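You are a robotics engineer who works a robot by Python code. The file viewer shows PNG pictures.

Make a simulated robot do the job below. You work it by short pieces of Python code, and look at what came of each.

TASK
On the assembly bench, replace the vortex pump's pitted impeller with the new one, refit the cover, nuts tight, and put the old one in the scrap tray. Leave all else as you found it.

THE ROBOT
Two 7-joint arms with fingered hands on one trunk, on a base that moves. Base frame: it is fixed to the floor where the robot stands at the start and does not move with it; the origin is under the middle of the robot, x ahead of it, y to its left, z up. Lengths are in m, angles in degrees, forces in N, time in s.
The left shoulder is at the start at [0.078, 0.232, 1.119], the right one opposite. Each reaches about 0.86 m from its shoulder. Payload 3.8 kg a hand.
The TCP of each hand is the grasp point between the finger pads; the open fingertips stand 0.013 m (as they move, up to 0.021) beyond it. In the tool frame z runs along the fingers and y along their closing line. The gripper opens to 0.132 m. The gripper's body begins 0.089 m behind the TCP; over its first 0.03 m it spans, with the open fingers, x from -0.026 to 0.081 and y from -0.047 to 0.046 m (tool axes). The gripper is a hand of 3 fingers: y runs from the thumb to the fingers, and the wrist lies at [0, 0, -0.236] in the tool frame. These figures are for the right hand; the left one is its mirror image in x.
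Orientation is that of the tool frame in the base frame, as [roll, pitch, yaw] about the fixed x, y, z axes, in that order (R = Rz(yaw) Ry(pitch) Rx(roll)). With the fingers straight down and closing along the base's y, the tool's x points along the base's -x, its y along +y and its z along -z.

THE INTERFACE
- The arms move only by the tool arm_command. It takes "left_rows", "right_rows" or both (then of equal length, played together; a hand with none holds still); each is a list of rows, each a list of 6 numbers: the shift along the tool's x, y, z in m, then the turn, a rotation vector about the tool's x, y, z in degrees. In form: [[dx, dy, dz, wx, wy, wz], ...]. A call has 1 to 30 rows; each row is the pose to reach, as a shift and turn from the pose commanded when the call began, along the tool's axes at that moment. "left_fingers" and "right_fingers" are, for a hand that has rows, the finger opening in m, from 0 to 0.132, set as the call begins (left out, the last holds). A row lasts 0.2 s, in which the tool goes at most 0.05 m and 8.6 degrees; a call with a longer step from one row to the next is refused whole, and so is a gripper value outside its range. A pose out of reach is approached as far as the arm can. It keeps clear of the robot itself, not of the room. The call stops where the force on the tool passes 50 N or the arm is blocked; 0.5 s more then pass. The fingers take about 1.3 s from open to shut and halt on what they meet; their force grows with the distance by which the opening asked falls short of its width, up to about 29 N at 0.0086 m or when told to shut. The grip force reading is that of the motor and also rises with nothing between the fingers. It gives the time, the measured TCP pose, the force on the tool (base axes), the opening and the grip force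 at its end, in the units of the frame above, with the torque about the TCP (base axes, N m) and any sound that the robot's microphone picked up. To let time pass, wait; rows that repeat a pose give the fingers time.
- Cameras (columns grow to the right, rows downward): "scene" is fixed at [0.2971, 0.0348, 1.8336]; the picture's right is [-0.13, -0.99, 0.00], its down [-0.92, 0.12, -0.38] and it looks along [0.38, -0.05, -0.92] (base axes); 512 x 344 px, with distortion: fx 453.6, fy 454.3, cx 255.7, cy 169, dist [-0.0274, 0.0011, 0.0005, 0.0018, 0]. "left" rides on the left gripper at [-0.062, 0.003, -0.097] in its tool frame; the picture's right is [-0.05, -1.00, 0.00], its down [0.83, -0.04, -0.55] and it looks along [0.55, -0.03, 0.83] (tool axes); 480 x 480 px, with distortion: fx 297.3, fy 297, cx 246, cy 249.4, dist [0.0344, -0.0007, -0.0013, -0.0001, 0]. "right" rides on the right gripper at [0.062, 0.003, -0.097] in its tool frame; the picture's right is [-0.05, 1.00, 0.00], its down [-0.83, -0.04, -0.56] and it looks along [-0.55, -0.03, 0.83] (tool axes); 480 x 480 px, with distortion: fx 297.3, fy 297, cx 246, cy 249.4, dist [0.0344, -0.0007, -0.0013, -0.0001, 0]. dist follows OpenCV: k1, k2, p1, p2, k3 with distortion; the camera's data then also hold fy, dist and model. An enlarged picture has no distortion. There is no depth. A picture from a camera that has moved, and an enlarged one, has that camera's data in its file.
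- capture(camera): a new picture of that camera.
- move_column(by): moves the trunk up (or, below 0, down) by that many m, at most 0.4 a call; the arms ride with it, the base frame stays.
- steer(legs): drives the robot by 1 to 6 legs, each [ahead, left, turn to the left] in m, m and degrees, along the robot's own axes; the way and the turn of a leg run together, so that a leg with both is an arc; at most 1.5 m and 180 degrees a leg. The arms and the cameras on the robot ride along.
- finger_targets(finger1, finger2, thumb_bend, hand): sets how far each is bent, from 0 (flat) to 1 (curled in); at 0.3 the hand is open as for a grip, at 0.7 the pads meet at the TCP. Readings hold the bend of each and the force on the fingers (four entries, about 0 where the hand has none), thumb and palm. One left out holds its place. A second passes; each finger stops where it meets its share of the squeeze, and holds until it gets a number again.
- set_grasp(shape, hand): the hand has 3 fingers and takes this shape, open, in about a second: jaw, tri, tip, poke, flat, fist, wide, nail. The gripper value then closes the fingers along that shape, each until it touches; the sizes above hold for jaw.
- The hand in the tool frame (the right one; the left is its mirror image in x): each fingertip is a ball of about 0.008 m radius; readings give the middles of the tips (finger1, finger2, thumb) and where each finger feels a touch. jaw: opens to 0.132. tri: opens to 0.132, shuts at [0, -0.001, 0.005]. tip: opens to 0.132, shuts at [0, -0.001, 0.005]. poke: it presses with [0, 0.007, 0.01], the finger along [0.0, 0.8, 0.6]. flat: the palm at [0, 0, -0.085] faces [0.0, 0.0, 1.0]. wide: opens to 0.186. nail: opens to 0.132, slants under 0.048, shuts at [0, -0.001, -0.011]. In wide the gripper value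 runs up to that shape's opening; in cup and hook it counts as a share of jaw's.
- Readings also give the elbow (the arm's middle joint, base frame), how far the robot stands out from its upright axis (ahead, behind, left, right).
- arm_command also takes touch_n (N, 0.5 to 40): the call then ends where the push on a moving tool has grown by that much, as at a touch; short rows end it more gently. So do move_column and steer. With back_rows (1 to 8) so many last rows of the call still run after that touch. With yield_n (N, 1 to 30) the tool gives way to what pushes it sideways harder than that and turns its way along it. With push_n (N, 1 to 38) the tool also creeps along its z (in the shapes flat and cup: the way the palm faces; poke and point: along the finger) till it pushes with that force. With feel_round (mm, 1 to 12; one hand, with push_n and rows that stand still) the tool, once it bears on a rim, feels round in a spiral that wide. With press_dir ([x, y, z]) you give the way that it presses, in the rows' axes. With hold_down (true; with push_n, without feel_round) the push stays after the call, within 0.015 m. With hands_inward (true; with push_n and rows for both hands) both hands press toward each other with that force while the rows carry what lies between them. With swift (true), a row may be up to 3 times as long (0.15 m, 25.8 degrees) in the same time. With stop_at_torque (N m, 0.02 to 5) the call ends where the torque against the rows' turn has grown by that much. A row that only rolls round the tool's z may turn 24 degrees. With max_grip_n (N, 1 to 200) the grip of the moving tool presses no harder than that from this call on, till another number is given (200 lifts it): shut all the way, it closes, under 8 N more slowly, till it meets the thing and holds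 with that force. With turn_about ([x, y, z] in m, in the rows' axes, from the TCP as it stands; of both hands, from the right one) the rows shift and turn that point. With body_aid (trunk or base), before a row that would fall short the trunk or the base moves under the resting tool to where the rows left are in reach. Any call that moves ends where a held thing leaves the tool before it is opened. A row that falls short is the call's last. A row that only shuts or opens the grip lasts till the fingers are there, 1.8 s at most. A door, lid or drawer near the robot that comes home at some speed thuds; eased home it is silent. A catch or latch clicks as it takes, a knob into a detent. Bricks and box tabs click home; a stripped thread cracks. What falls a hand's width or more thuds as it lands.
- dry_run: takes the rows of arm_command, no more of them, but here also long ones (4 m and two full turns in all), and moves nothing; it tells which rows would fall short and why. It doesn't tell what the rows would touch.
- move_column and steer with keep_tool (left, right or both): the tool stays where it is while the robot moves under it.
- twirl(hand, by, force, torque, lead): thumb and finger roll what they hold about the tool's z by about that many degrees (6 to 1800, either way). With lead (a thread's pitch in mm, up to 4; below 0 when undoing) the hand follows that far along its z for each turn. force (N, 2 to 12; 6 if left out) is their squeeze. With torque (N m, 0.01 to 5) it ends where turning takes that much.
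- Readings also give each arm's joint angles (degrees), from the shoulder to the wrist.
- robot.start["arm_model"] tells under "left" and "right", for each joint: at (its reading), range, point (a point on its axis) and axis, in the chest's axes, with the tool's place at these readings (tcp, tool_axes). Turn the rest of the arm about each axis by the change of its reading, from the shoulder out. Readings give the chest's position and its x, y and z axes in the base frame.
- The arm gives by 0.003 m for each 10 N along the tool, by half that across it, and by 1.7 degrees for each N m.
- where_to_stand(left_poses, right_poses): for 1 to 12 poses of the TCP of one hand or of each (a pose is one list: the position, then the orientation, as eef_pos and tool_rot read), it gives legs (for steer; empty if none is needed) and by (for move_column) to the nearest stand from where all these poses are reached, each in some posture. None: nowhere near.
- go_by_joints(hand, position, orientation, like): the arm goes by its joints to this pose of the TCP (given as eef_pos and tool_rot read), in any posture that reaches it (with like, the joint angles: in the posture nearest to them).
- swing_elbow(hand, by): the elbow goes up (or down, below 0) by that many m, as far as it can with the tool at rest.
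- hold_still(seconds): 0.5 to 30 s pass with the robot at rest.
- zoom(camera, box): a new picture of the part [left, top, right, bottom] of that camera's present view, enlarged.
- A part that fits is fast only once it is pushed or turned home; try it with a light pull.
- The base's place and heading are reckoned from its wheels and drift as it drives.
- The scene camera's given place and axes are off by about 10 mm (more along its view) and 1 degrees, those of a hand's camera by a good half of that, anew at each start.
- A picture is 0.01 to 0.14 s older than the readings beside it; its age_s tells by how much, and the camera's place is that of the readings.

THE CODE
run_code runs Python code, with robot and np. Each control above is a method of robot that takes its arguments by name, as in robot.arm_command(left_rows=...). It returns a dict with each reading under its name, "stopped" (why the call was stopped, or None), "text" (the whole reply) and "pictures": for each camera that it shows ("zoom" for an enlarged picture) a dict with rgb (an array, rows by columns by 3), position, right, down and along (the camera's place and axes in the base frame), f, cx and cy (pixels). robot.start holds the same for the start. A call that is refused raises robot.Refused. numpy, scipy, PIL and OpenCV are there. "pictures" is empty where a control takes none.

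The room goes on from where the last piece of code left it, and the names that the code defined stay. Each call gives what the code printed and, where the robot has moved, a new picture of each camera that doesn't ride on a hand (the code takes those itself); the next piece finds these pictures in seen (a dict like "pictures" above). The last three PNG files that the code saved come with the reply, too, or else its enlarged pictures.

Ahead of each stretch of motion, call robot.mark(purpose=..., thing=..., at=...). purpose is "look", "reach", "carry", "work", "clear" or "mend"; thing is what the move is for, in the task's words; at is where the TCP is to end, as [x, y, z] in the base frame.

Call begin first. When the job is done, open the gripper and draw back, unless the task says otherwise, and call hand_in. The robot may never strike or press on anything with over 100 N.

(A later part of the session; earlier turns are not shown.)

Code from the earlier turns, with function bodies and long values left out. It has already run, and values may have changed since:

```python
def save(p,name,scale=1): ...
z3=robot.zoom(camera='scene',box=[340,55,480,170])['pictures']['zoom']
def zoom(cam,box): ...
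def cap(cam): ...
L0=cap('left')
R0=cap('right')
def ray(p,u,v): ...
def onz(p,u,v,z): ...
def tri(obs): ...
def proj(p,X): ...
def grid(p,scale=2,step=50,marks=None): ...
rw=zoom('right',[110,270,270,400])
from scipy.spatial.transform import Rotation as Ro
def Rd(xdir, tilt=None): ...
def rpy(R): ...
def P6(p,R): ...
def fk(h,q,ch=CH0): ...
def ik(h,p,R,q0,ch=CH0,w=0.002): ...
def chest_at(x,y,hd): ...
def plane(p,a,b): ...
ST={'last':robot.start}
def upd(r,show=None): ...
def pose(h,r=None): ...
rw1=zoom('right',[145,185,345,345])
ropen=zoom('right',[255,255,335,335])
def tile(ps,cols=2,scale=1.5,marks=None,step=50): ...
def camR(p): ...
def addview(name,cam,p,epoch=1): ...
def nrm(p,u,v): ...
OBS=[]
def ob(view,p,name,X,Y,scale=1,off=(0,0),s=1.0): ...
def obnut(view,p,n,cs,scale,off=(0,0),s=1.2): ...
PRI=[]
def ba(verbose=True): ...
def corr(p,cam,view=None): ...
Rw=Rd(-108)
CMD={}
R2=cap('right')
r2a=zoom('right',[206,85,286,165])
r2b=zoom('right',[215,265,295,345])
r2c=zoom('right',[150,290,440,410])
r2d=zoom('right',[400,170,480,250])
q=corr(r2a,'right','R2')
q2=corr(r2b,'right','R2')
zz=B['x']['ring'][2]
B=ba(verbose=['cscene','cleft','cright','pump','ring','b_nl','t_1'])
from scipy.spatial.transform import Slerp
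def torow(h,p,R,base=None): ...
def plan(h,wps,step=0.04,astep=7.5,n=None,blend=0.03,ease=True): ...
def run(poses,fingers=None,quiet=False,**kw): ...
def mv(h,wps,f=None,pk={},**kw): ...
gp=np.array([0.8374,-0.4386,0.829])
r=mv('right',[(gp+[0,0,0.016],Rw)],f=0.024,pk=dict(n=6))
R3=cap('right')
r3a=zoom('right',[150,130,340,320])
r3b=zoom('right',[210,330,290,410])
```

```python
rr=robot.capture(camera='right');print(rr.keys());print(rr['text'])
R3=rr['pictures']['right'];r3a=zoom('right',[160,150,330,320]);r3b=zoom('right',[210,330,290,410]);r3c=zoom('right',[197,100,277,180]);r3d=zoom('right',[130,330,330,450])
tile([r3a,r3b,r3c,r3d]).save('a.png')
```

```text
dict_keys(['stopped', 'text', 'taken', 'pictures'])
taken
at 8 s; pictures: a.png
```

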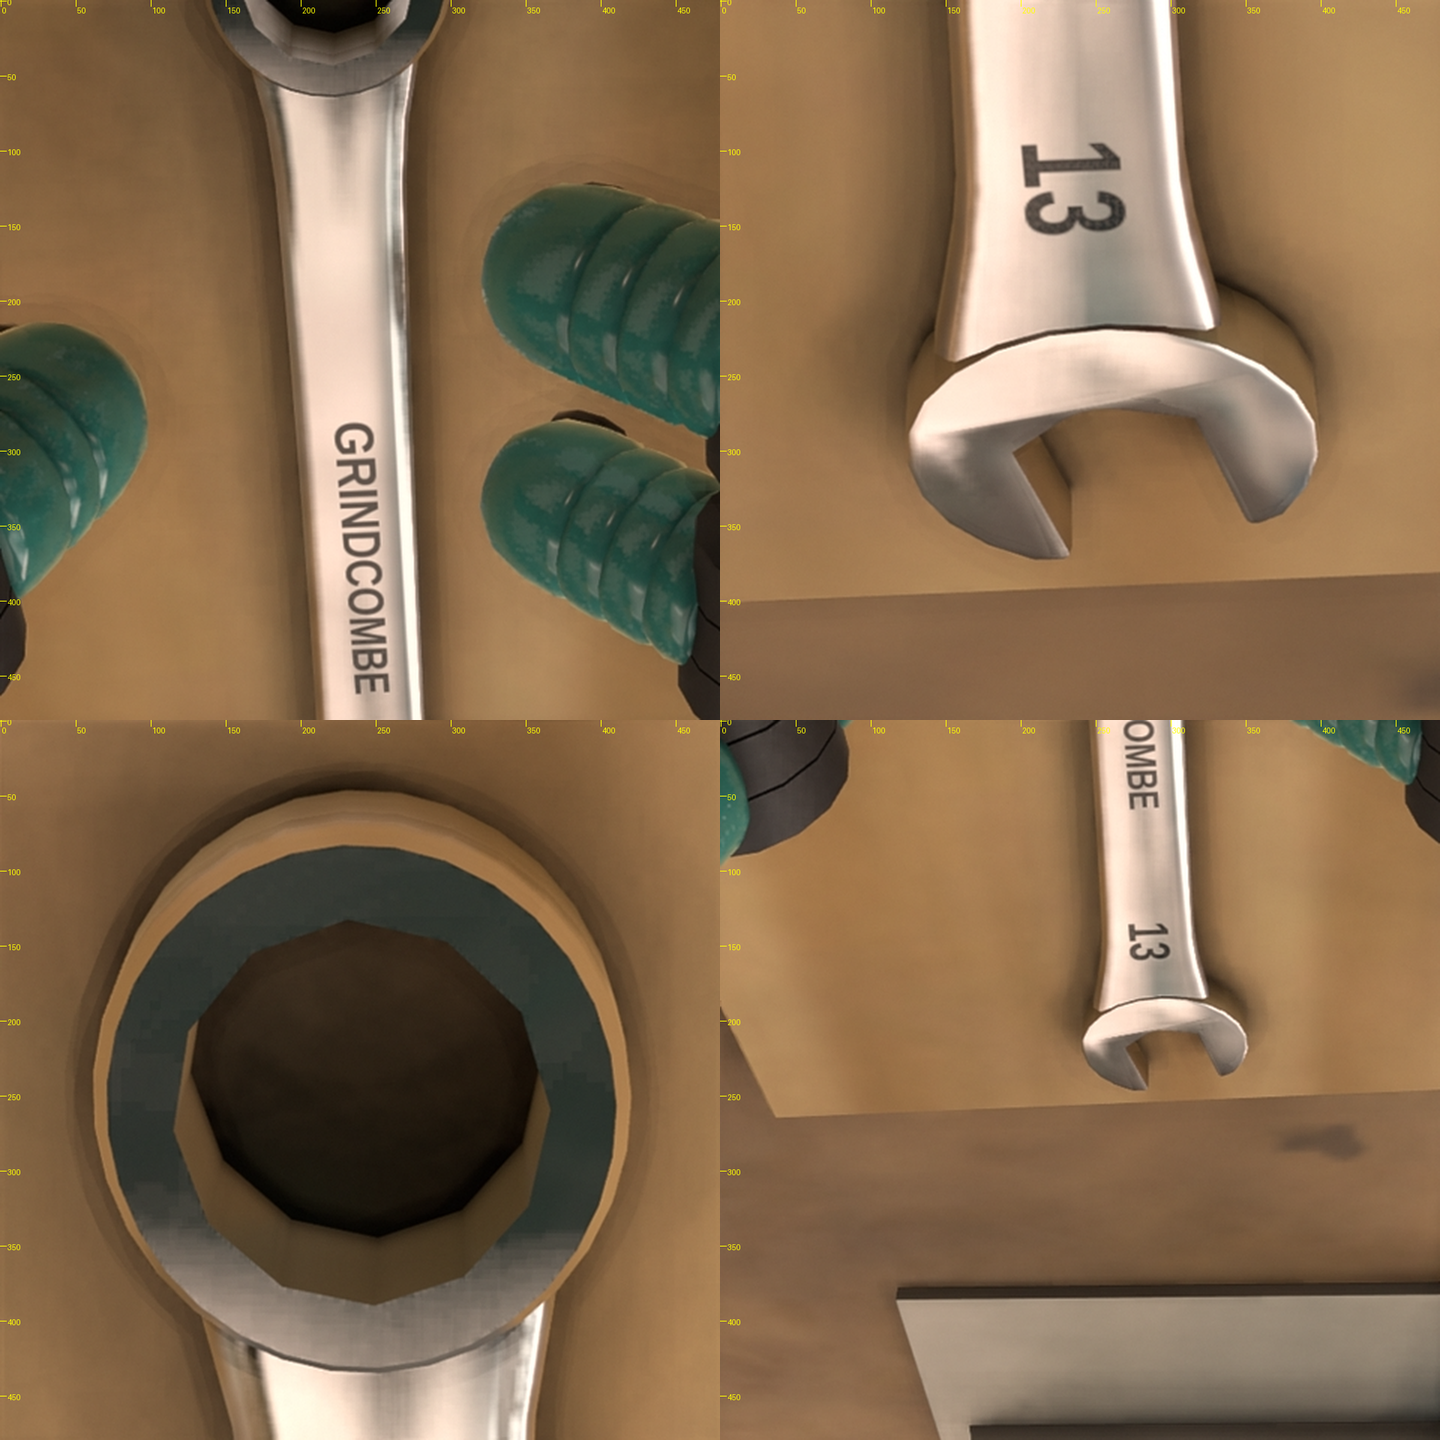

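```python
print(ST['last']['text'])
addview('R3','right',R3)
ob('R3',r3c,'ring',362,1118,1.5,(0,720),s=3)
ob('R3',r3d,'b_fl',777,1117,1.5,(720,720),s=1.2);ob('R3',r3d,'t_4',1325,1142,1.5,(720,720),s=3)
for nm,a in [('w_t1',(1070,555)),('w_t2',(1253,521)),('w_c1',(1013,452)),('w_c2',(1198,417))]: ob('R3',r3b,nm,*a,1.5,(720,0),s=2)
B=ba(verbose=['cscene','cleft','cright','pump','ring','b_nl','t_1','w_t1','w_t2','vR3'])
p,R=pose('right');q=corr(r3a,'right')
print((proj(q,p+np.array(ST['last']['right_fingertips'])@R.T)+.5)*1.5)
print((proj(r3a,p+np.array(ST['last']['right_fingertips'])@R.T)+.5)*1.5, r3a['f'])
print(R.T@(r3a['position']-p))
```

```text
time: 8.1
left_eef_pos: [0.6323, -0.1115, 1.0857]
left_tool_rot: [-179.9, 0.0, 180.0]
left_wrist_force: [0.3, -0.4, 0.0]
left_ft_torque: [0.0, -0.01, 0.0]
left_grip_width: 0.1318
left_grasp_force: 0.1
left_shape: jaw
left_bend: [0.3, 0.3, 0.3]
left_finger forces: [0.0, 0.0, 0.1, 0.0, 0.1, 0.0]
left_fingertips: [[-0.0119, 0.0742, 0.0059], [0.0121, 0.0736, 0.0047], [0.0004, -0.0749, 0.0036]]
left_joint angles: [138.9, 48.1, -79.1, 93.9, -60.8, 95.9, -12.1]
left_elbow: [0.5453, 0.1714, 1.2806]
right_eef_pos: [0.8377, -0.4392, 0.8452]
right_tool_rot: [-179.9, -0.2, -108.1]
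right_wrist_force: [-0.4, 0.1, -0.1]
right_ft_torque: [0.0, -0.02, 0.0]
right_grip_width: 0.0423
right_grasp_force: 0.0
right_shape: jaw
right_bend: [0.6, 0.6, 0.54]
right_finger forces: [0.1, 0.0, 0.0, 0.0, 0.0, 0.0]
right_fingertips: [[0.012, 0.0237, 0.0061], [-0.0121, 0.0246, 0.0053], [0.0001, -0.0369, 0.0052]]
right_joint angles: [108.5, 58.2, -91.1, 58.2, -76.1, 78.8, 40.0]
right_elbow: [0.5545, -0.519, 1.1311]
right joints allow a turn about the tool's z of: [130.0, -210.0]
trunk travel left (down, up): [-0.4, 0.082]
robot x, y, heading: [0.1949, -0.1312, -0.2]
stands out: [0.716, 0.28, 0.358, 0.464]
chest position: [0.2275, -0.1283, 1.1012]
chest axes: [[0.9153, -0.0008, -0.4027], [0.0009, 1.0, 0.0], [0.4027, -0.0004, 0.9153]]
rms 0.6831416864494868
  out R0 nA3 [3.1053 1.2364]
  out R0 nC1 [ 0.3921 -2.6835]
cscene [-0.0121 -0.0007  0.0027  0.0001  0.011   0.0145] +- [0.0041 0.0037 0.0061 0.0031 0.0035 0.0057]
cleft [-0.0054  0.0095  0.0003 -0.0028 -0.001  -0.0054] +- [0.0018 0.0036 0.0038 0.0036 0.0041 0.0052]
cright [ 0.001  -0.0004  0.0061 -0.002   0.0029 -0.0073] +- [0.0022 0.0029 0.0042 0.0026 0.004  0.0054]
vR3 [ 0.0004  0.0001 -0.0002 -0.     -0.0002  0.0004] +- [0.0008 0.0008 0.0008 0.0017 0.0017 0.0015]
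pump [ 0.614  -0.1769  0.0308  0.0442  1.0092  0.0075  0.0335  0.0313  0.0338] +- [0.0018 0.0015 0.0059 0.0003 0.0048 0.0001 0.009  0.01   0.0107]
b_nl [ 0.7472 -0.2619  0.8152] +- [0.0015 0.0016 0.0047]
ring [ 0.827  -0.469   0.8243] +- [0.0022 0.002  0.0048]
t_1 [ 0.6297 -0.309   0.8027] +- [0.0018 0.0017 0.0048]
w_t1 [ 0.8795 -0.3149  0.8209] +- [0.0018 0.002  0.0047]
w_t2 [ 0.8653 -0.3142  0.8208] +- [0.0017 0.0019 0.0047]
[[603.5848 252.8991]
 [598.9097 487.9307]
 [-80.5955 404.3981]]
[[604.1569 258.3126]
 [601.6245 481.4264]
 [-43.3719 406.5057]] 841.5
[ 0.0633  0.0049 -0.095 ]
at 8 s; pictures: none, as the robot has not moved
```

```python
r=mv('right',[([0.8372,-0.4386,0.820],Rw)],pk=dict(n=10,ease=False),touch_n=2.0)
print(r['right_fingertips'],r['right_finger forces'])
R4=cap('right');r4a=zoom('right',[160,150,330,320]);r4b=zoom('right',[210,350,290,430])
tile([r4a,r4b]).save('a.png')
```

```text
t 10.8 stop stopped in row 10 (right hand): the force on the tool changed by as much as was asked; the commanded pose now lies on the row's line, as far along as the tool got | p [ 0.8371 -0.4392  0.8252] rot [-179.9, -0.2, -108.1] F [-0.5, 0.0, 0.5] T [-0.02, 0.01, -0.01] w 0.0232 g 0.0
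["right joints allow a turn about the tool's z of: [130.0, -210.0]", "stopped in row 10 (right hand): the force on the tool changed by as much as was asked; the commanded pose now lies on the row's line, as far along as the tool got"]
[[0.0119, 0.0196, 0.0052], [-0.0117, 0.0196, 0.0047], [0.0, -0.0206, 0.004]] [0.0, 0.1, 0.1, 0.1, 0.2, 0.0]
at 11 s; pictures: scene, a.png
```

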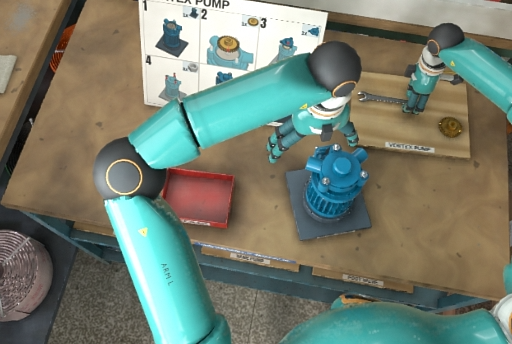

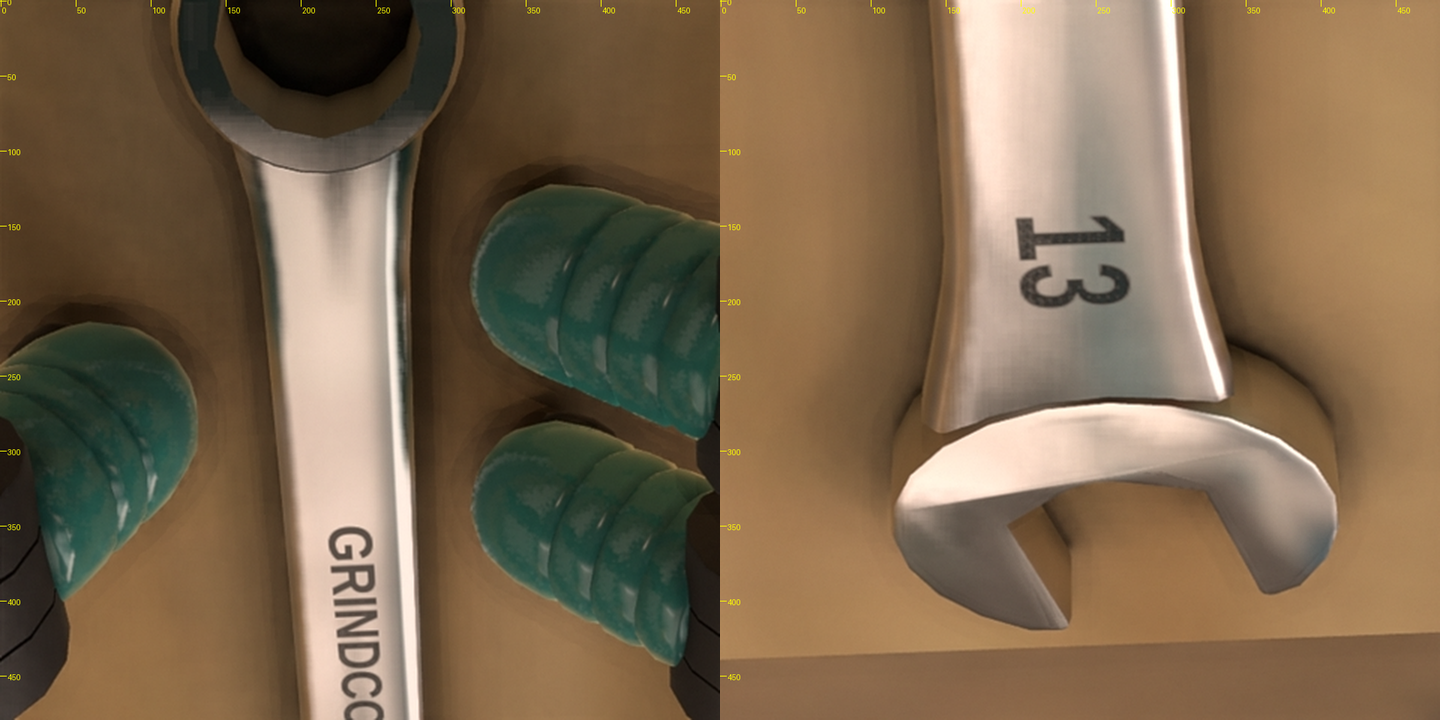

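```python
addview('R4','right',R4)
for nm,a in [('w_t1',(1068,626)),('w_t2',(1268,593)),('w_c1',(1008,524)),('w_c2',(1208,489))]: ob('R4',r4b,nm,*a,1.5,(720,0),s=2)
PRI.append(lambda P,C:[(P('b_fl')[2]-0.8118)/0.0008])
B=ba(verbose=['cscene','cleft','cright','pump','ring','b_nl','t_1','w_t1','w_t2','w_c1','w_c2','vR4'])
WR_HOME=(np.array([0.8372,-0.4386,0.8252]),Rw.copy())
CMD['right']=WR_HOME
r=run({'right':[(WR_HOME[0]-[0,0,0.0002],Rw)]*4},{'right':0.0})
print(r['right_fingertips'],r['right_finger forces'])
print([l for l in r['text'].split('\n') if 'touch' in l])
R5=cap('right');r5a=zoom('right',[160,150,330,320]);r5b=zoom('right',[210,350,290,430])
tile([r5a,r5b]).save('a.png')
```

```text
rms 0.6733484355563689
  out R0 nA3 [3.1182 1.2186]
  out R0 nC1 [ 0.3792 -2.676 ]
cscene [-0.012   0.0001  0.0064 -0.0004  0.0106  0.0142] +- [0.0041 0.0036 0.0054 0.0031 0.0035 0.0058]
cleft [-0.0056  0.0072  0.0031 -0.0029 -0.0009 -0.0057] +- [0.0018 0.0024 0.002  0.0036 0.0041 0.0053]
cright [ 0.0012 -0.0021  0.0096 -0.0019  0.0034 -0.0076] +- [0.0022 0.0019 0.002  0.0026 0.004  0.0055]
vR4 [-0.0002 -0.0004 -0.0008 -0.0005  0.0002  0.0001] +- [0.0007 0.001  0.0009 0.0018 0.0017 0.0017]
pump [ 0.6143 -0.1766  0.0312  0.0442  1.0056  0.0075  0.0339  0.0317  0.0342] +- [0.0017 0.0015 0.0061 0.0003 0.0015 0.0001 0.0091 0.0101 0.0108]
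b_nl [ 0.7473 -0.2615  0.8118] +- [0.0014 0.0015 0.0009]
ring [ 0.8271 -0.4683  0.8209] +- [0.0021 0.002  0.0012]
t_1 [ 0.6299 -0.3086  0.7994] +- [0.0017 0.0017 0.0013]
w_c1 [ 0.8786 -0.3282  0.8176] +- [0.0017 0.002  0.001 ]
w_c2 [ 0.8649 -0.3277  0.8177] +- [0.0017 0.0019 0.001 ]
w_t1 [ 0.8795 -0.3144  0.8175] +- [0.0017 0.0019 0.001 ]
w_t2 [ 0.8653 -0.3138  0.8175] +- [0.0017 0.0019 0.001 ]
t 12.1 stop None | p [ 0.8362 -0.4373  0.8288] rot [-179.9, -0.1, -108.1] F [-0.2, 0.8, 5.1] T [-0.03, 0.02, -0.01] w 0.0032 g 5.5
["right joints allow a turn about the tool's z of: [130.0, -210.0]"]
[[0.0126, 0.008, 0.0045], [-0.0116, 0.0084, 0.0033], [0.0, -0.0066, 0.0022]] [1.9, 1.8, 0.1, 0.1, 3.8, 0.0]
['right_touch: [[0.0123, 0.0034, 0.0112], [-0.0112, 0.0034, 0.0109], [-0.0018, -0.0069, 0.0106]]']
at 12 s; pictures: scene, a.png
```

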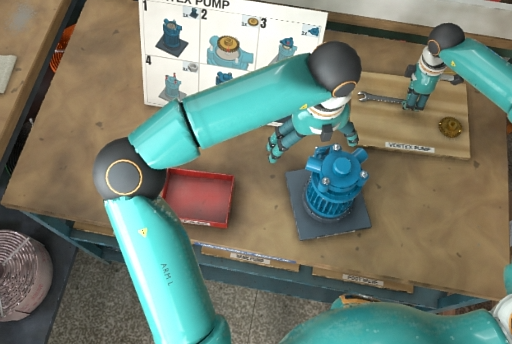

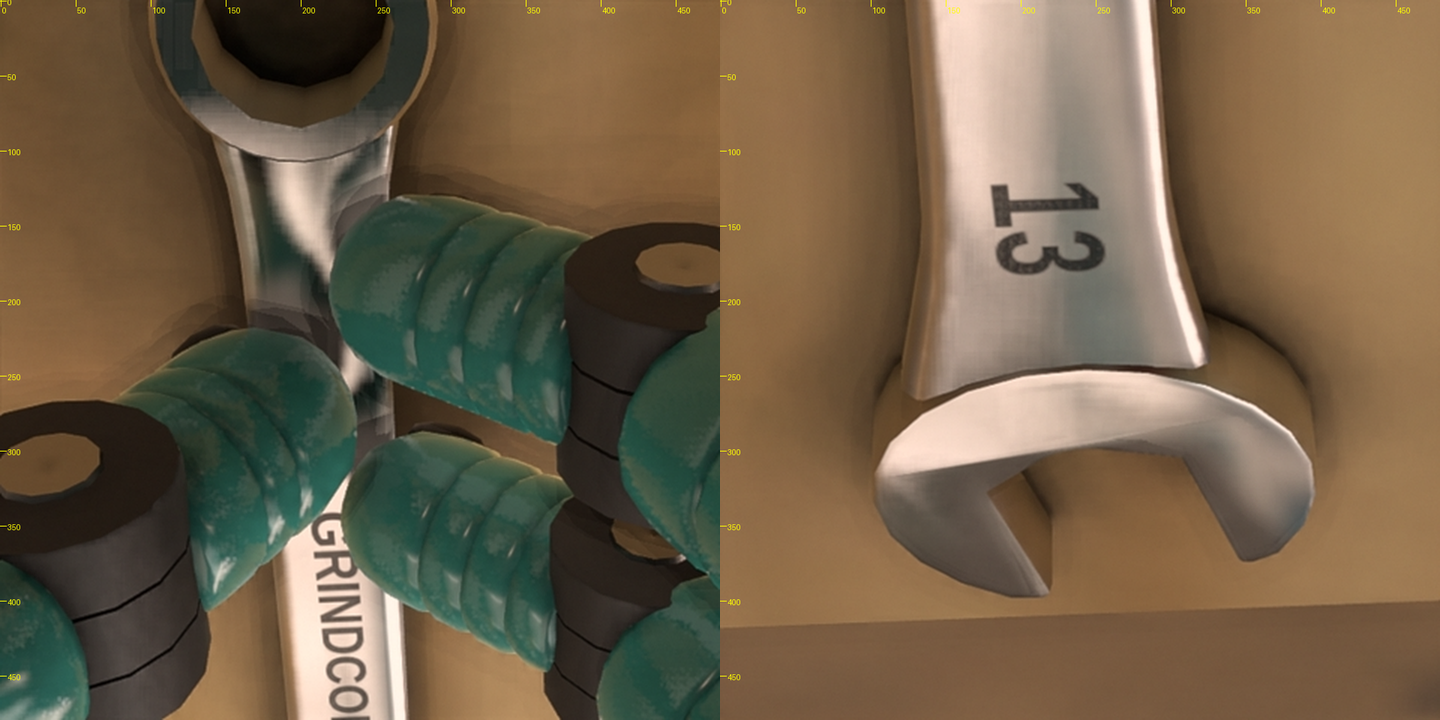

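```python
robot.mark(purpose='mend',thing='wrench',at=[0.8375,-0.4386,0.812])
r=mv('right',[([0.8378,-0.4388,0.840],Rw)],f=0.03,pk=dict(n=2,ease=False))
r=upd(robot.set_grasp(shape='nail',hand='right'),'right');print(r['right_fingertips'])
r=run({'right':[CMD['right']]},{'right':0.024})
print(r['right_fingertips'],r['right_bend'])
R6=cap('right');r6a=zoom('right',[160,130,330,300]);r6b=zoom('right',[210,330,290,410])
tile([R6,r6a,r6b,zoom('scene',[385,70,455,125])]).save('a.png')
```

```text
t 13.0 stop None | p [ 0.8368 -0.4393  0.8427] rot [-179.9, -0.1, -108.1] F [-0.5, -0.3, 0.1] T [-0.02, 0.03, 0.03] w 0.03 g 0.0
["right joints allow a turn about the tool's z of: [130.0, -210.0]"]
t 13.9 stop None | p [ 0.8367 -0.4395  0.8424] rot [-179.9, -0.2, -108.1] F [-0.2, 0.5, -0.6] T [-0.01, -0.02, -0.01] w 0.1242 g 0.1
[[0.0117, 0.0725, 0.0067], [-0.0112, 0.0721, 0.0064], [0.0004, -0.0741, 0.0041]]
t 16.7 stop None | p [ 0.8367 -0.4395  0.8424] rot [-179.9, -0.2, -108.1] F [0.0, -0.4, 1.2] T [0.01, 0.0, -0.01] w 0.0237 g 0.1
["right joints allow a turn about the tool's z of: [130.0, -210.0]"]
[[0.0124, 0.019, -0.011], [-0.012, 0.0187, -0.0109], [-0.0002, -0.02, -0.0123]] [0.69, 0.69, 0.52]
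at 17 s; pictures: scene, a.png
```

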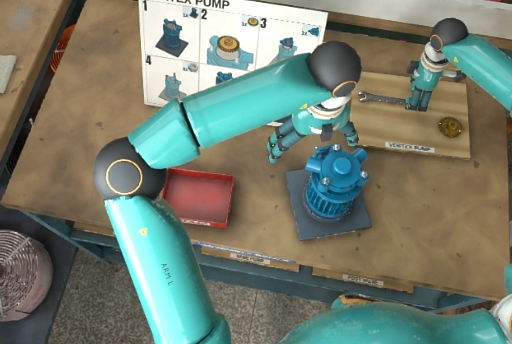

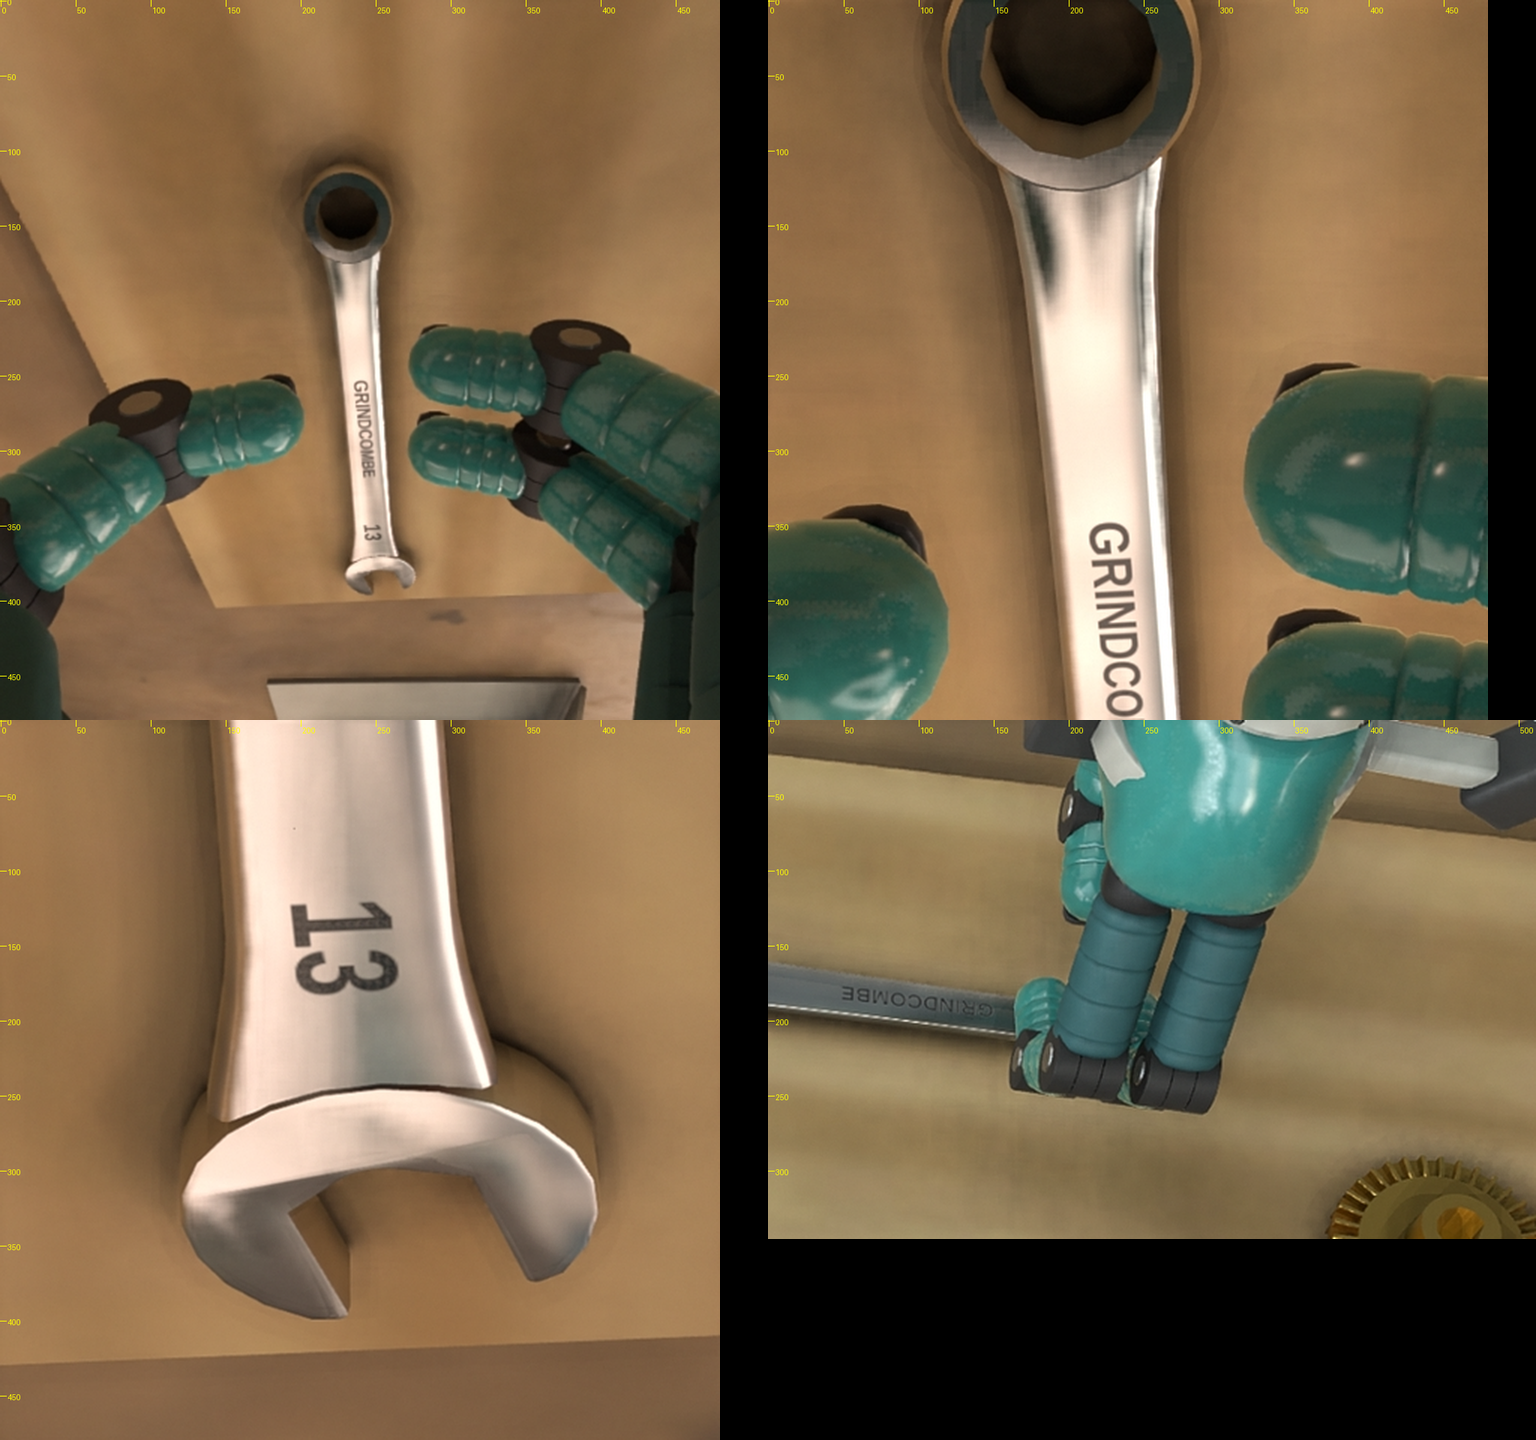

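```python
MOUNT={}
for h,pic in (('right',R0),('left',L0)):
    p,R=pose(h,robot.start);MOUNT[h]=(R.T@(np.array(pic['position'])-p),R.T@camR(pic))
def tcp_of(pic,h):
    R=camR(pic)@MOUNT[h][1].T;return np.array(pic['position'])-R@MOUNT[h][0],R
print(MOUNT)
for nm,pic in [('R2',R2),('R3',R3),('R4',R4),('r4b',r4b),('R5',R5),('R6',R6),('r6b',r6b)]: print(nm,tcp_of(pic,'right')[0],rpy(tcp_of(pic,'right')[1]))
def toolcam(pic,h):
    """the picture's camera in the tool frame, corrected"""
    q=dict(pic);c=B['x']['c'+h];p=MOUNT[h][0]+MOUNT[h][1]@c[:3];R=MOUNT[h][1]@Ro.from_rotvec(c[3:]).as_matrix()
    q.update(position=p,right=R[:,0],down=R[:,1],along=R[:,2]);return q
q=toolcam(r6a,'right');zt=0.8425-0.8178
for X,Y in [(1030,300),(1160,300),(1068,715),(1178,715)]: print(onz(q,(X-768)/1.5-.5,Y/1.5-.5,zt))
print(q['position'])
```

```text
{'right': (array([ 0.0644,  0.0041, -0.0962]), array([[-0.052 , -0.8302, -0.555 ],
       [ 0.9986, -0.0432, -0.029 ],
       [ 0.0001, -0.5558,  0.8313]])), 'left': (array([-0.064 ,  0.0033, -0.0959]), array([[-0.0529,  0.8307,  0.5542],
       [-0.9986, -0.0448, -0.0282],
       [ 0.0014, -0.555 ,  0.8319]]))}
R2 [ 0.8395 -0.4429  0.9077] [ 179.9312   -0.2905 -107.8819]
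R3 [ 0.8371 -0.4378  0.844 ] [ 179.9825   -0.182  -108.1053]
R4 [ 0.8382 -0.4354  0.8261] [ 179.9588   -0.17   -108.1044]
r4b [ 0.8382 -0.4354  0.8261] [ 179.9588   -0.17   -108.1044]
R5 [ 0.8377 -0.4361  0.8299] [-179.972    -0.1397 -108.1292]
R6 [ 0.8383 -0.4374  0.8415] [ 179.9214   -0.1835 -108.1216]
r6b [ 0.8383 -0.4374  0.8415] [ 179.9214   -0.1835 -108.1216]
[ 0.01   -0.0072  0.0247]
[0.0095 0.0053 0.0247]
[-0.0441 -0.0075  0.0247]
[-0.0447  0.0057  0.0247]
[ 0.0608  0.0051 -0.0871]
at 17 s; pictures: none, as the robot has not moved
```

```python
MOUNT['right']=(np.array([0.062,0.0035,-0.0965]),MOUNT['right'][1]);MOUNT['left']=(np.array([-0.0622,0.0033,-0.0966]),MOUNT['left'][1])
q=toolcam(r6a,'right')
yt=onz(q,(948-768)/1.5-.5,615/1.5-.5,-0.0123);yf=onz(q,(1245-768)/1.5-.5,475/1.5-.5,-0.011);print(yt,yf)
yh=np.mean([onz(q,(X-768)/1.5-.5,Y/1.5-.5,zt)[1] for X,Y in [(1030,300),(1160,300),(1068,715),(1178,715)]]);dy=yh-(yt[1]+yf[1])/2;print(yh,dy)
CMD['right']=(np.array([0.8378,-0.4388,0.8422]),Rw)
g=CMD['right'][0]+Rw@[0,dy,0]
robot.mark(purpose='reach',thing='wrench',at=[g[0],g[1],0.811])
r=mv('right',[([g[0],g[1],0.8145],Rw)],pk=dict(n=3))
r=run({'right':[CMD['right']]*5},push_n=3)
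print(r['right_fingertips'],r['right_finger forces'],[l for l in r['text'].split('\n') if 'touch' in l])
R7=cap('right');r7a=zoom('right',[160,150,330,320]);r7b=zoom('right',[210,370,290,450])
tile([r7a,r7b]).save('a.png')
```

```text
[-0.0014 -0.0123 -0.0123] [ 0.0094  0.0103 -0.011 ]
-0.0015409163136667914 -0.0005112232556820728
t 17.7 stop None | p [ 0.8386 -0.4388  0.8116] rot [180.0, -0.2, -108.0] F [0.0, -0.1, 0.0] T [0.0, 0.01, 0.0] w 0.0233 g 0.0
["right joints allow a turn about the tool's z of: [130.0, -210.0]"]
t 18.9 stop None | p [ 0.8399 -0.4389  0.8084] rot [-179.9, -0.1, -108.1] F [-2.0, -0.2, 4.1] T [-0.01, 0.06, 0.01] w 0.0231 g 0.0
["right joints allow a turn about the tool's z of: [130.0, -210.0]"]
[[0.0121, 0.0202, -0.0113], [-0.0122, 0.02, -0.011], [0.0, -0.021, -0.012]] [1.3, 1.8, 0.0, 0.0, 0.4, 0.0] ['right_touch: [[0.0106, 0.0172, -0.003], [-0.0132, 0.0171, -0.0031], [-0.0004, -0.0207, -0.003]]']
at 19 s; pictures: scene, a.png
```

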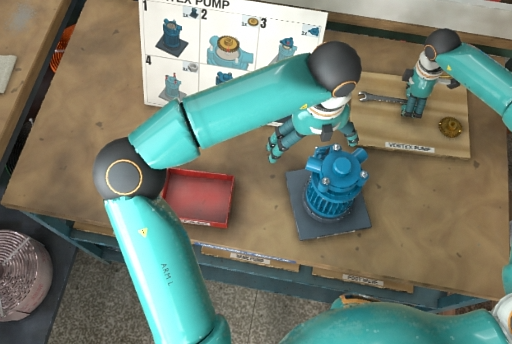

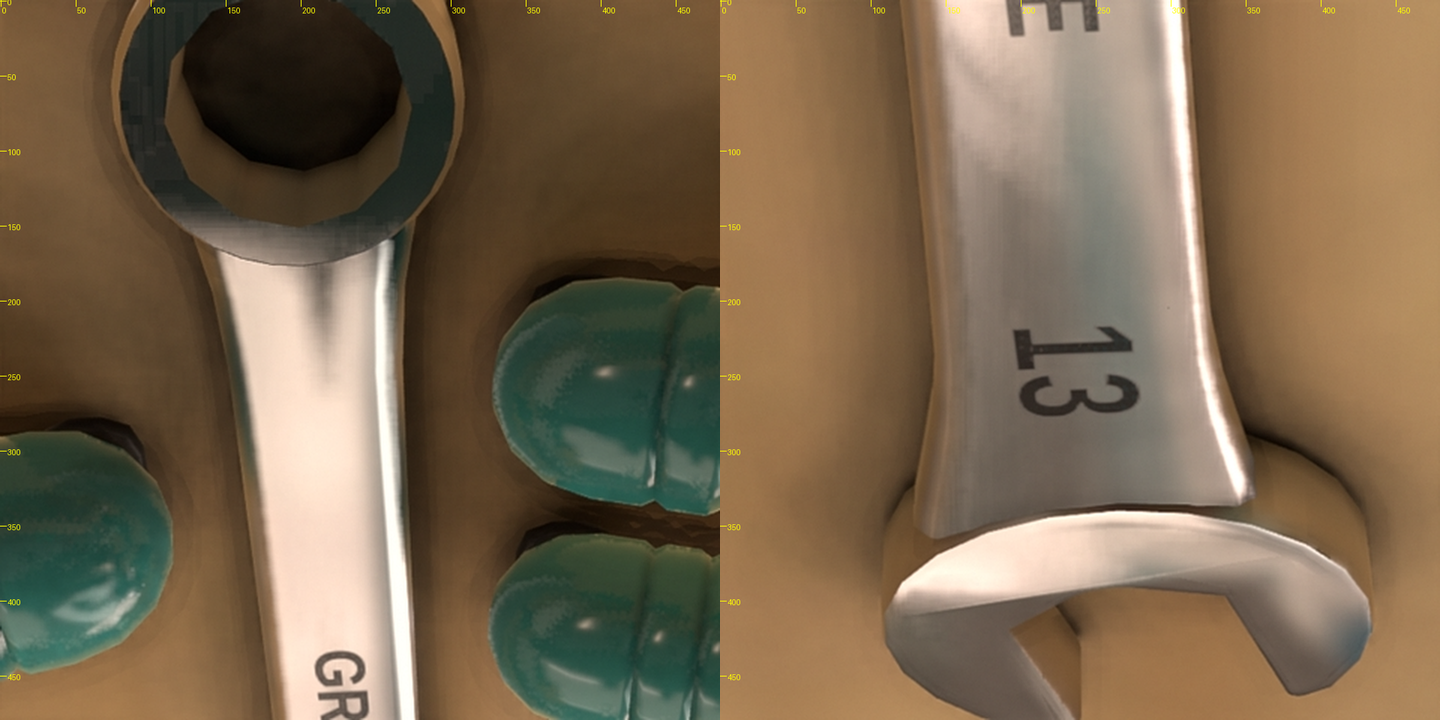

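```python
def info(r,h):
    print('  tips',r[h+'_fingertips'],'ff',r[h+'_finger forces'],'touch',r.get(h+'_touch'))
r=run({'right':[CMD['right']]*5},{'right':0.0},push_n=3,max_grip_n=6);info(r,'right')
R8=cap('right');r8a=zoom('right',[160,150,330,320]);r8b=zoom('right',[210,390,290,470])
tile([r8a,r8b]).save('a.png')
```

```text
t 20.2 stop None | p [ 0.8392 -0.438   0.808 ] rot [-179.9, -0.1, -108.1] F [-0.1, -0.1, 2.2] T [-0.02, 0.02, -0.01] w 0.0102 g 5.2
["right joints allow a turn about the tool's z of: [130.0, -210.0]"]
  tips [[0.0117, 0.011, -0.0122], [-0.0113, 0.0117, -0.0117], [0.0008, -0.0136, -0.0129]] ff [1.6, 2.6, 0.1, 0.0, 2.7, 0.1] touch [[0.0103, 0.0067, -0.0077], [-0.0118, 0.0085, -0.0073], [0.0004, -0.0082, -0.0087]]
at 20 s; pictures: scene, a.png
```

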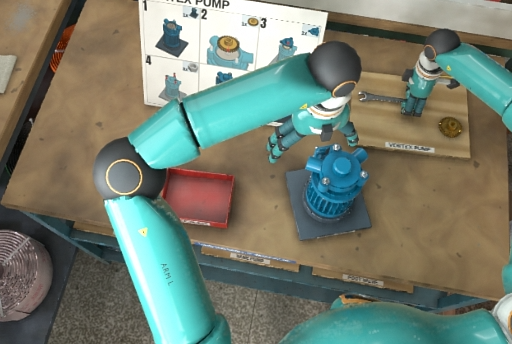

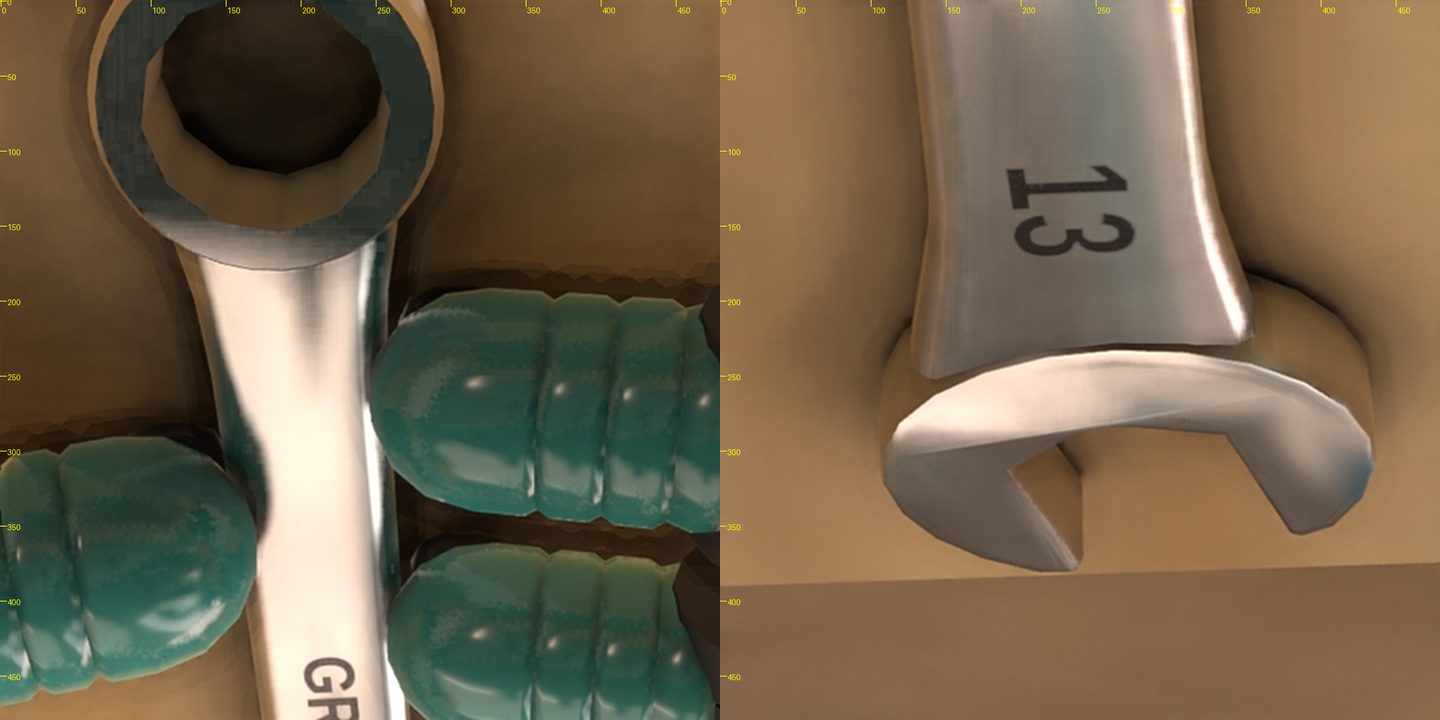

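```python
r=run({'right':[CMD['right']]*3},{'right':0.0},push_n=3,max_grip_n=200);info(r,'right')
R9=cap('right');r9a=zoom('right',[160,150,330,320]);r9b=zoom('right',[210,390,290,470])
tile([r9a,r9b]).save('a.png')
if r['right_grip_width']>0.007:
    robot.mark(purpose='carry',thing='wrench',at=[0.838,-0.438,0.832])
    r=mv('right',[(CMD['right'][0]+[0,0,0.024],Rw)],pk=dict(n=3,ease=False));info(r,'right')
    R10=cap('right');r10a=zoom('right',[160,150,330,320]);r10b=zoom('right',[210,390,290,470])
    tile([r9a,r9b,r10a,r10b]).save('a.png')
```

```text
t 21.1 stop None | p [ 0.8389 -0.4379  0.8083] rot [-179.9, -0.2, -108.1] F [0.1, -0.1, 3.6] T [-0.01, 0.02, -0.01] w 0.0092 g 4.7
["right joints allow a turn about the tool's z of: [130.0, -210.0]"]
  tips [[0.0118, 0.0105, -0.0111], [-0.0115, 0.0113, -0.0111], [0.0008, -0.0136, -0.0129]] ff [2.9, 1.8, 0.0, 0.1, 3.1, 0.0] touch [[0.0114, 0.0072, -0.007], [-0.0122, 0.006, -0.0078], [-0.0001, -0.0081, -0.0088]]
t 22.1 stop None | p [ 0.8377 -0.4391  0.8332] rot [-179.9, -0.2, -108.1] F [0.6, 0.5, -0.2] T [-0.03, 0.03, 0.01] w 0.0051 g 10.8
["right joints allow a turn about the tool's z of: [130.0, -210.0]"]
  tips [[0.0121, 0.0111, -0.0106], [-0.0115, 0.0071, -0.0136], [-0.0005, -0.0125, -0.0139]] ff [4.5, 0.5, 0.0, 0.0, 5.8, 0.0] touch [[0.0072, 0.0056, -0.0032], [-0.0066, 0.0009, -0.0057], [0.0024, -0.0059, -0.0053]]
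at 22 s; pictures: scene, a.png
```

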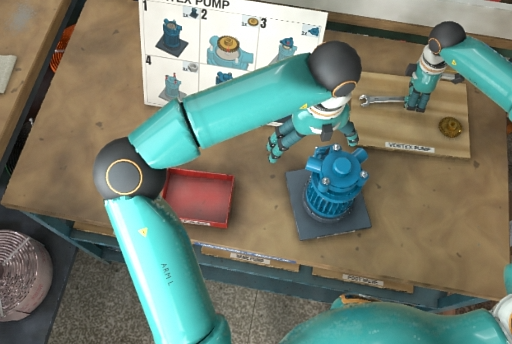

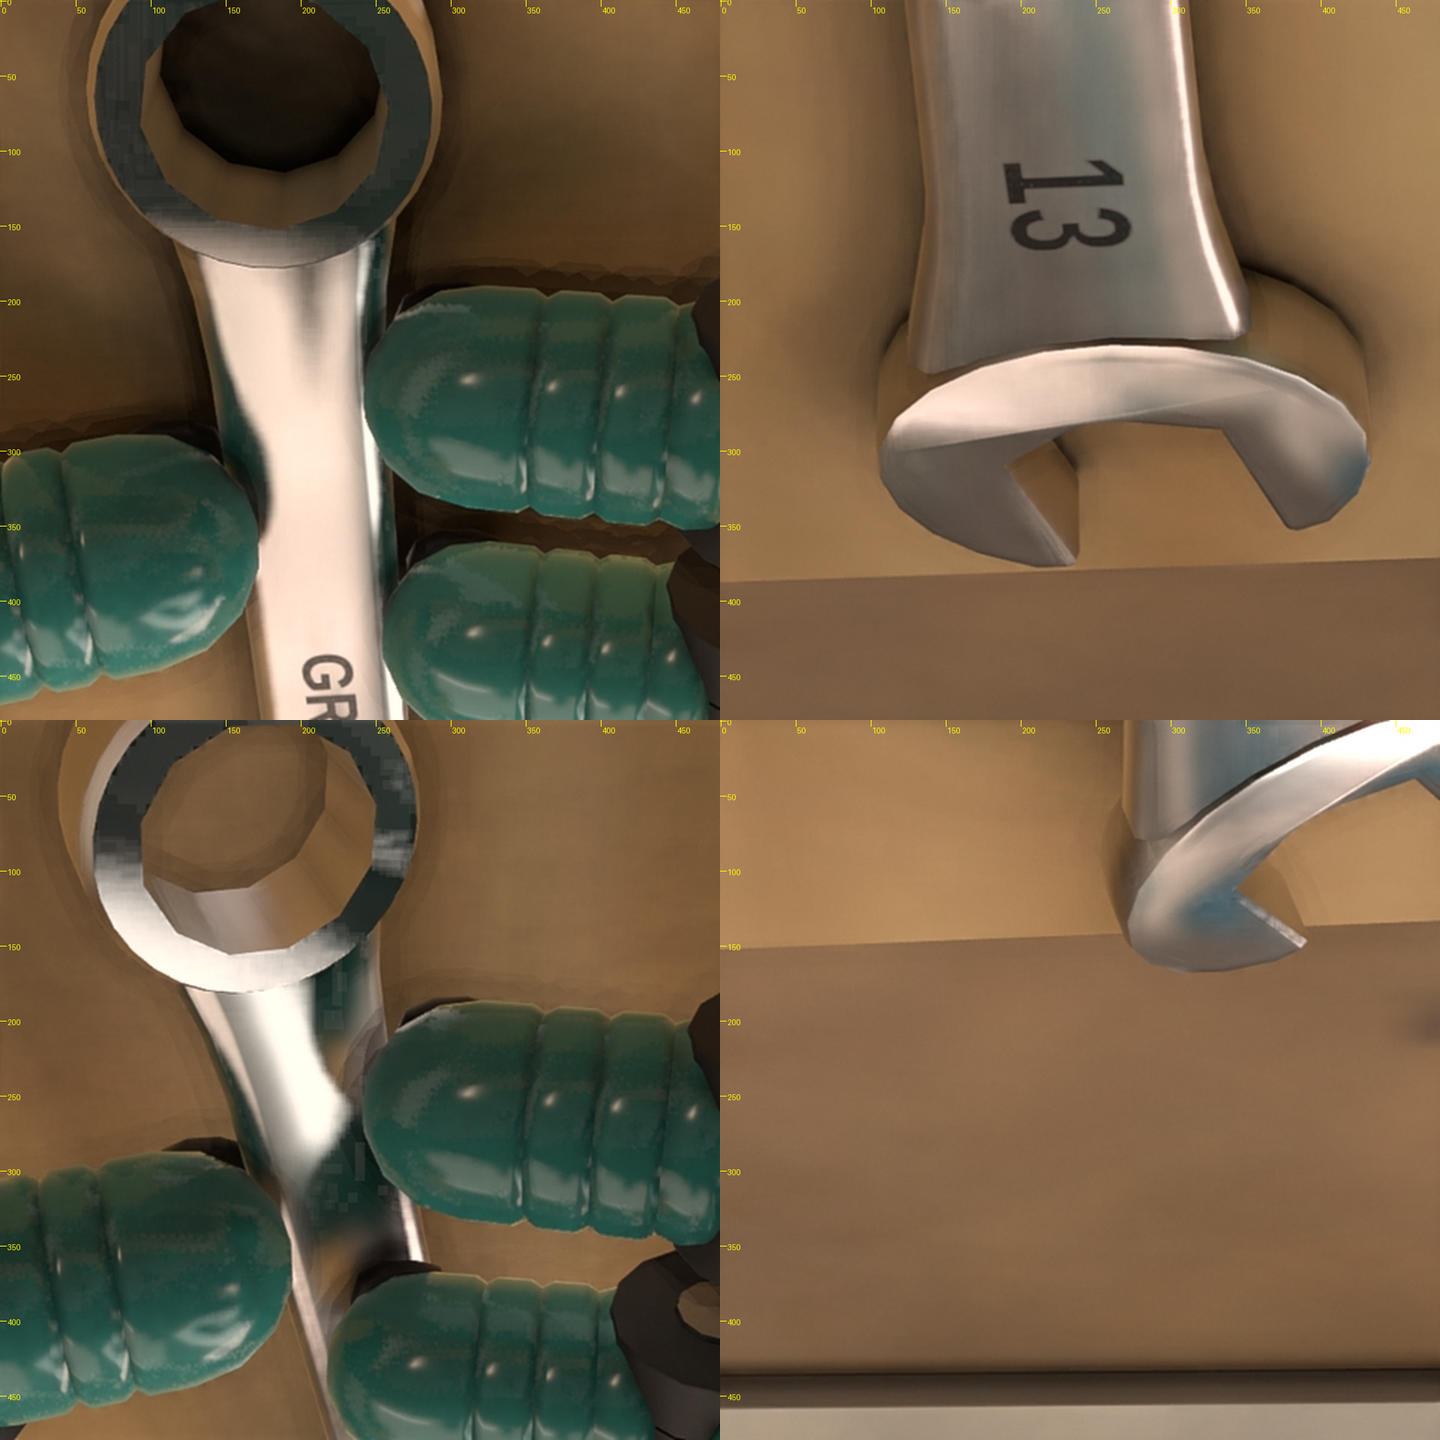

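```python
robot.mark(purpose='mend',thing='wrench',at=[0.838,-0.438,0.811])
r=mv('right',[(CMD['right'][0]-[0,0,0.024],Rw)],pk=dict(n=6,ease=False),touch_n=2.0);info(r,'right')
r=run({'right':[CMD['right']]*2},{'right':0.026});info(r,'right')
R11=cap('right');tile([R11,zoom('scene',[345,70,455,135])]).save('a.png')
```

```text
t 23.7 stop stopped in row 6 (right hand): the force on the tool changed by as much as was asked; the commanded pose now lies on the row's line, as far along as the tool got | p [ 0.8388 -0.4387  0.8159] rot [180.0, -0.1, -108.1] F [-0.2, 0.8, 0.3] T [0.08, 0.02, -0.01] w 0.0001 g 24.0
["right joints allow a turn about the tool's z of: [130.0, -210.0]", "stopped in row 6 (right hand): the force on the tool changed by as much as was asked; the commanded pose now lies on the row's line, as far along as the tool got"]
  tips [[0.0128, 0.0106, -0.0087], [-0.0131, 0.0012, -0.0145], [0.0001, -0.0103, -0.0124]] ff [16.0, 5.0, 0.0, 0.1, 22.1, 0.1] touch [[0.0075, 0.007, -0.0012], [-0.0103, -0.0019, -0.0081], [0.0017, -0.0037, -0.0045]]
t 25.3 stop None | p [ 0.839  -0.4389  0.8161] rot [-179.9, -0.2, -108.1] F [0.4, 0.0, 0.6] T [0.03, -0.03, 0.01] w 0.0249 g 0.1
["right joints allow a turn about the tool's z of: [130.0, -210.0]"]
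  tips [[0.0116, 0.0209, -0.0093], [-0.0115, 0.0205, -0.0107], [0.0004, -0.0222, -0.0128]] ff [0.0, 0.0, 0.1, 0.1, 0.0, 0.0] touch None
at 25 s; pictures: scene, a.png
```

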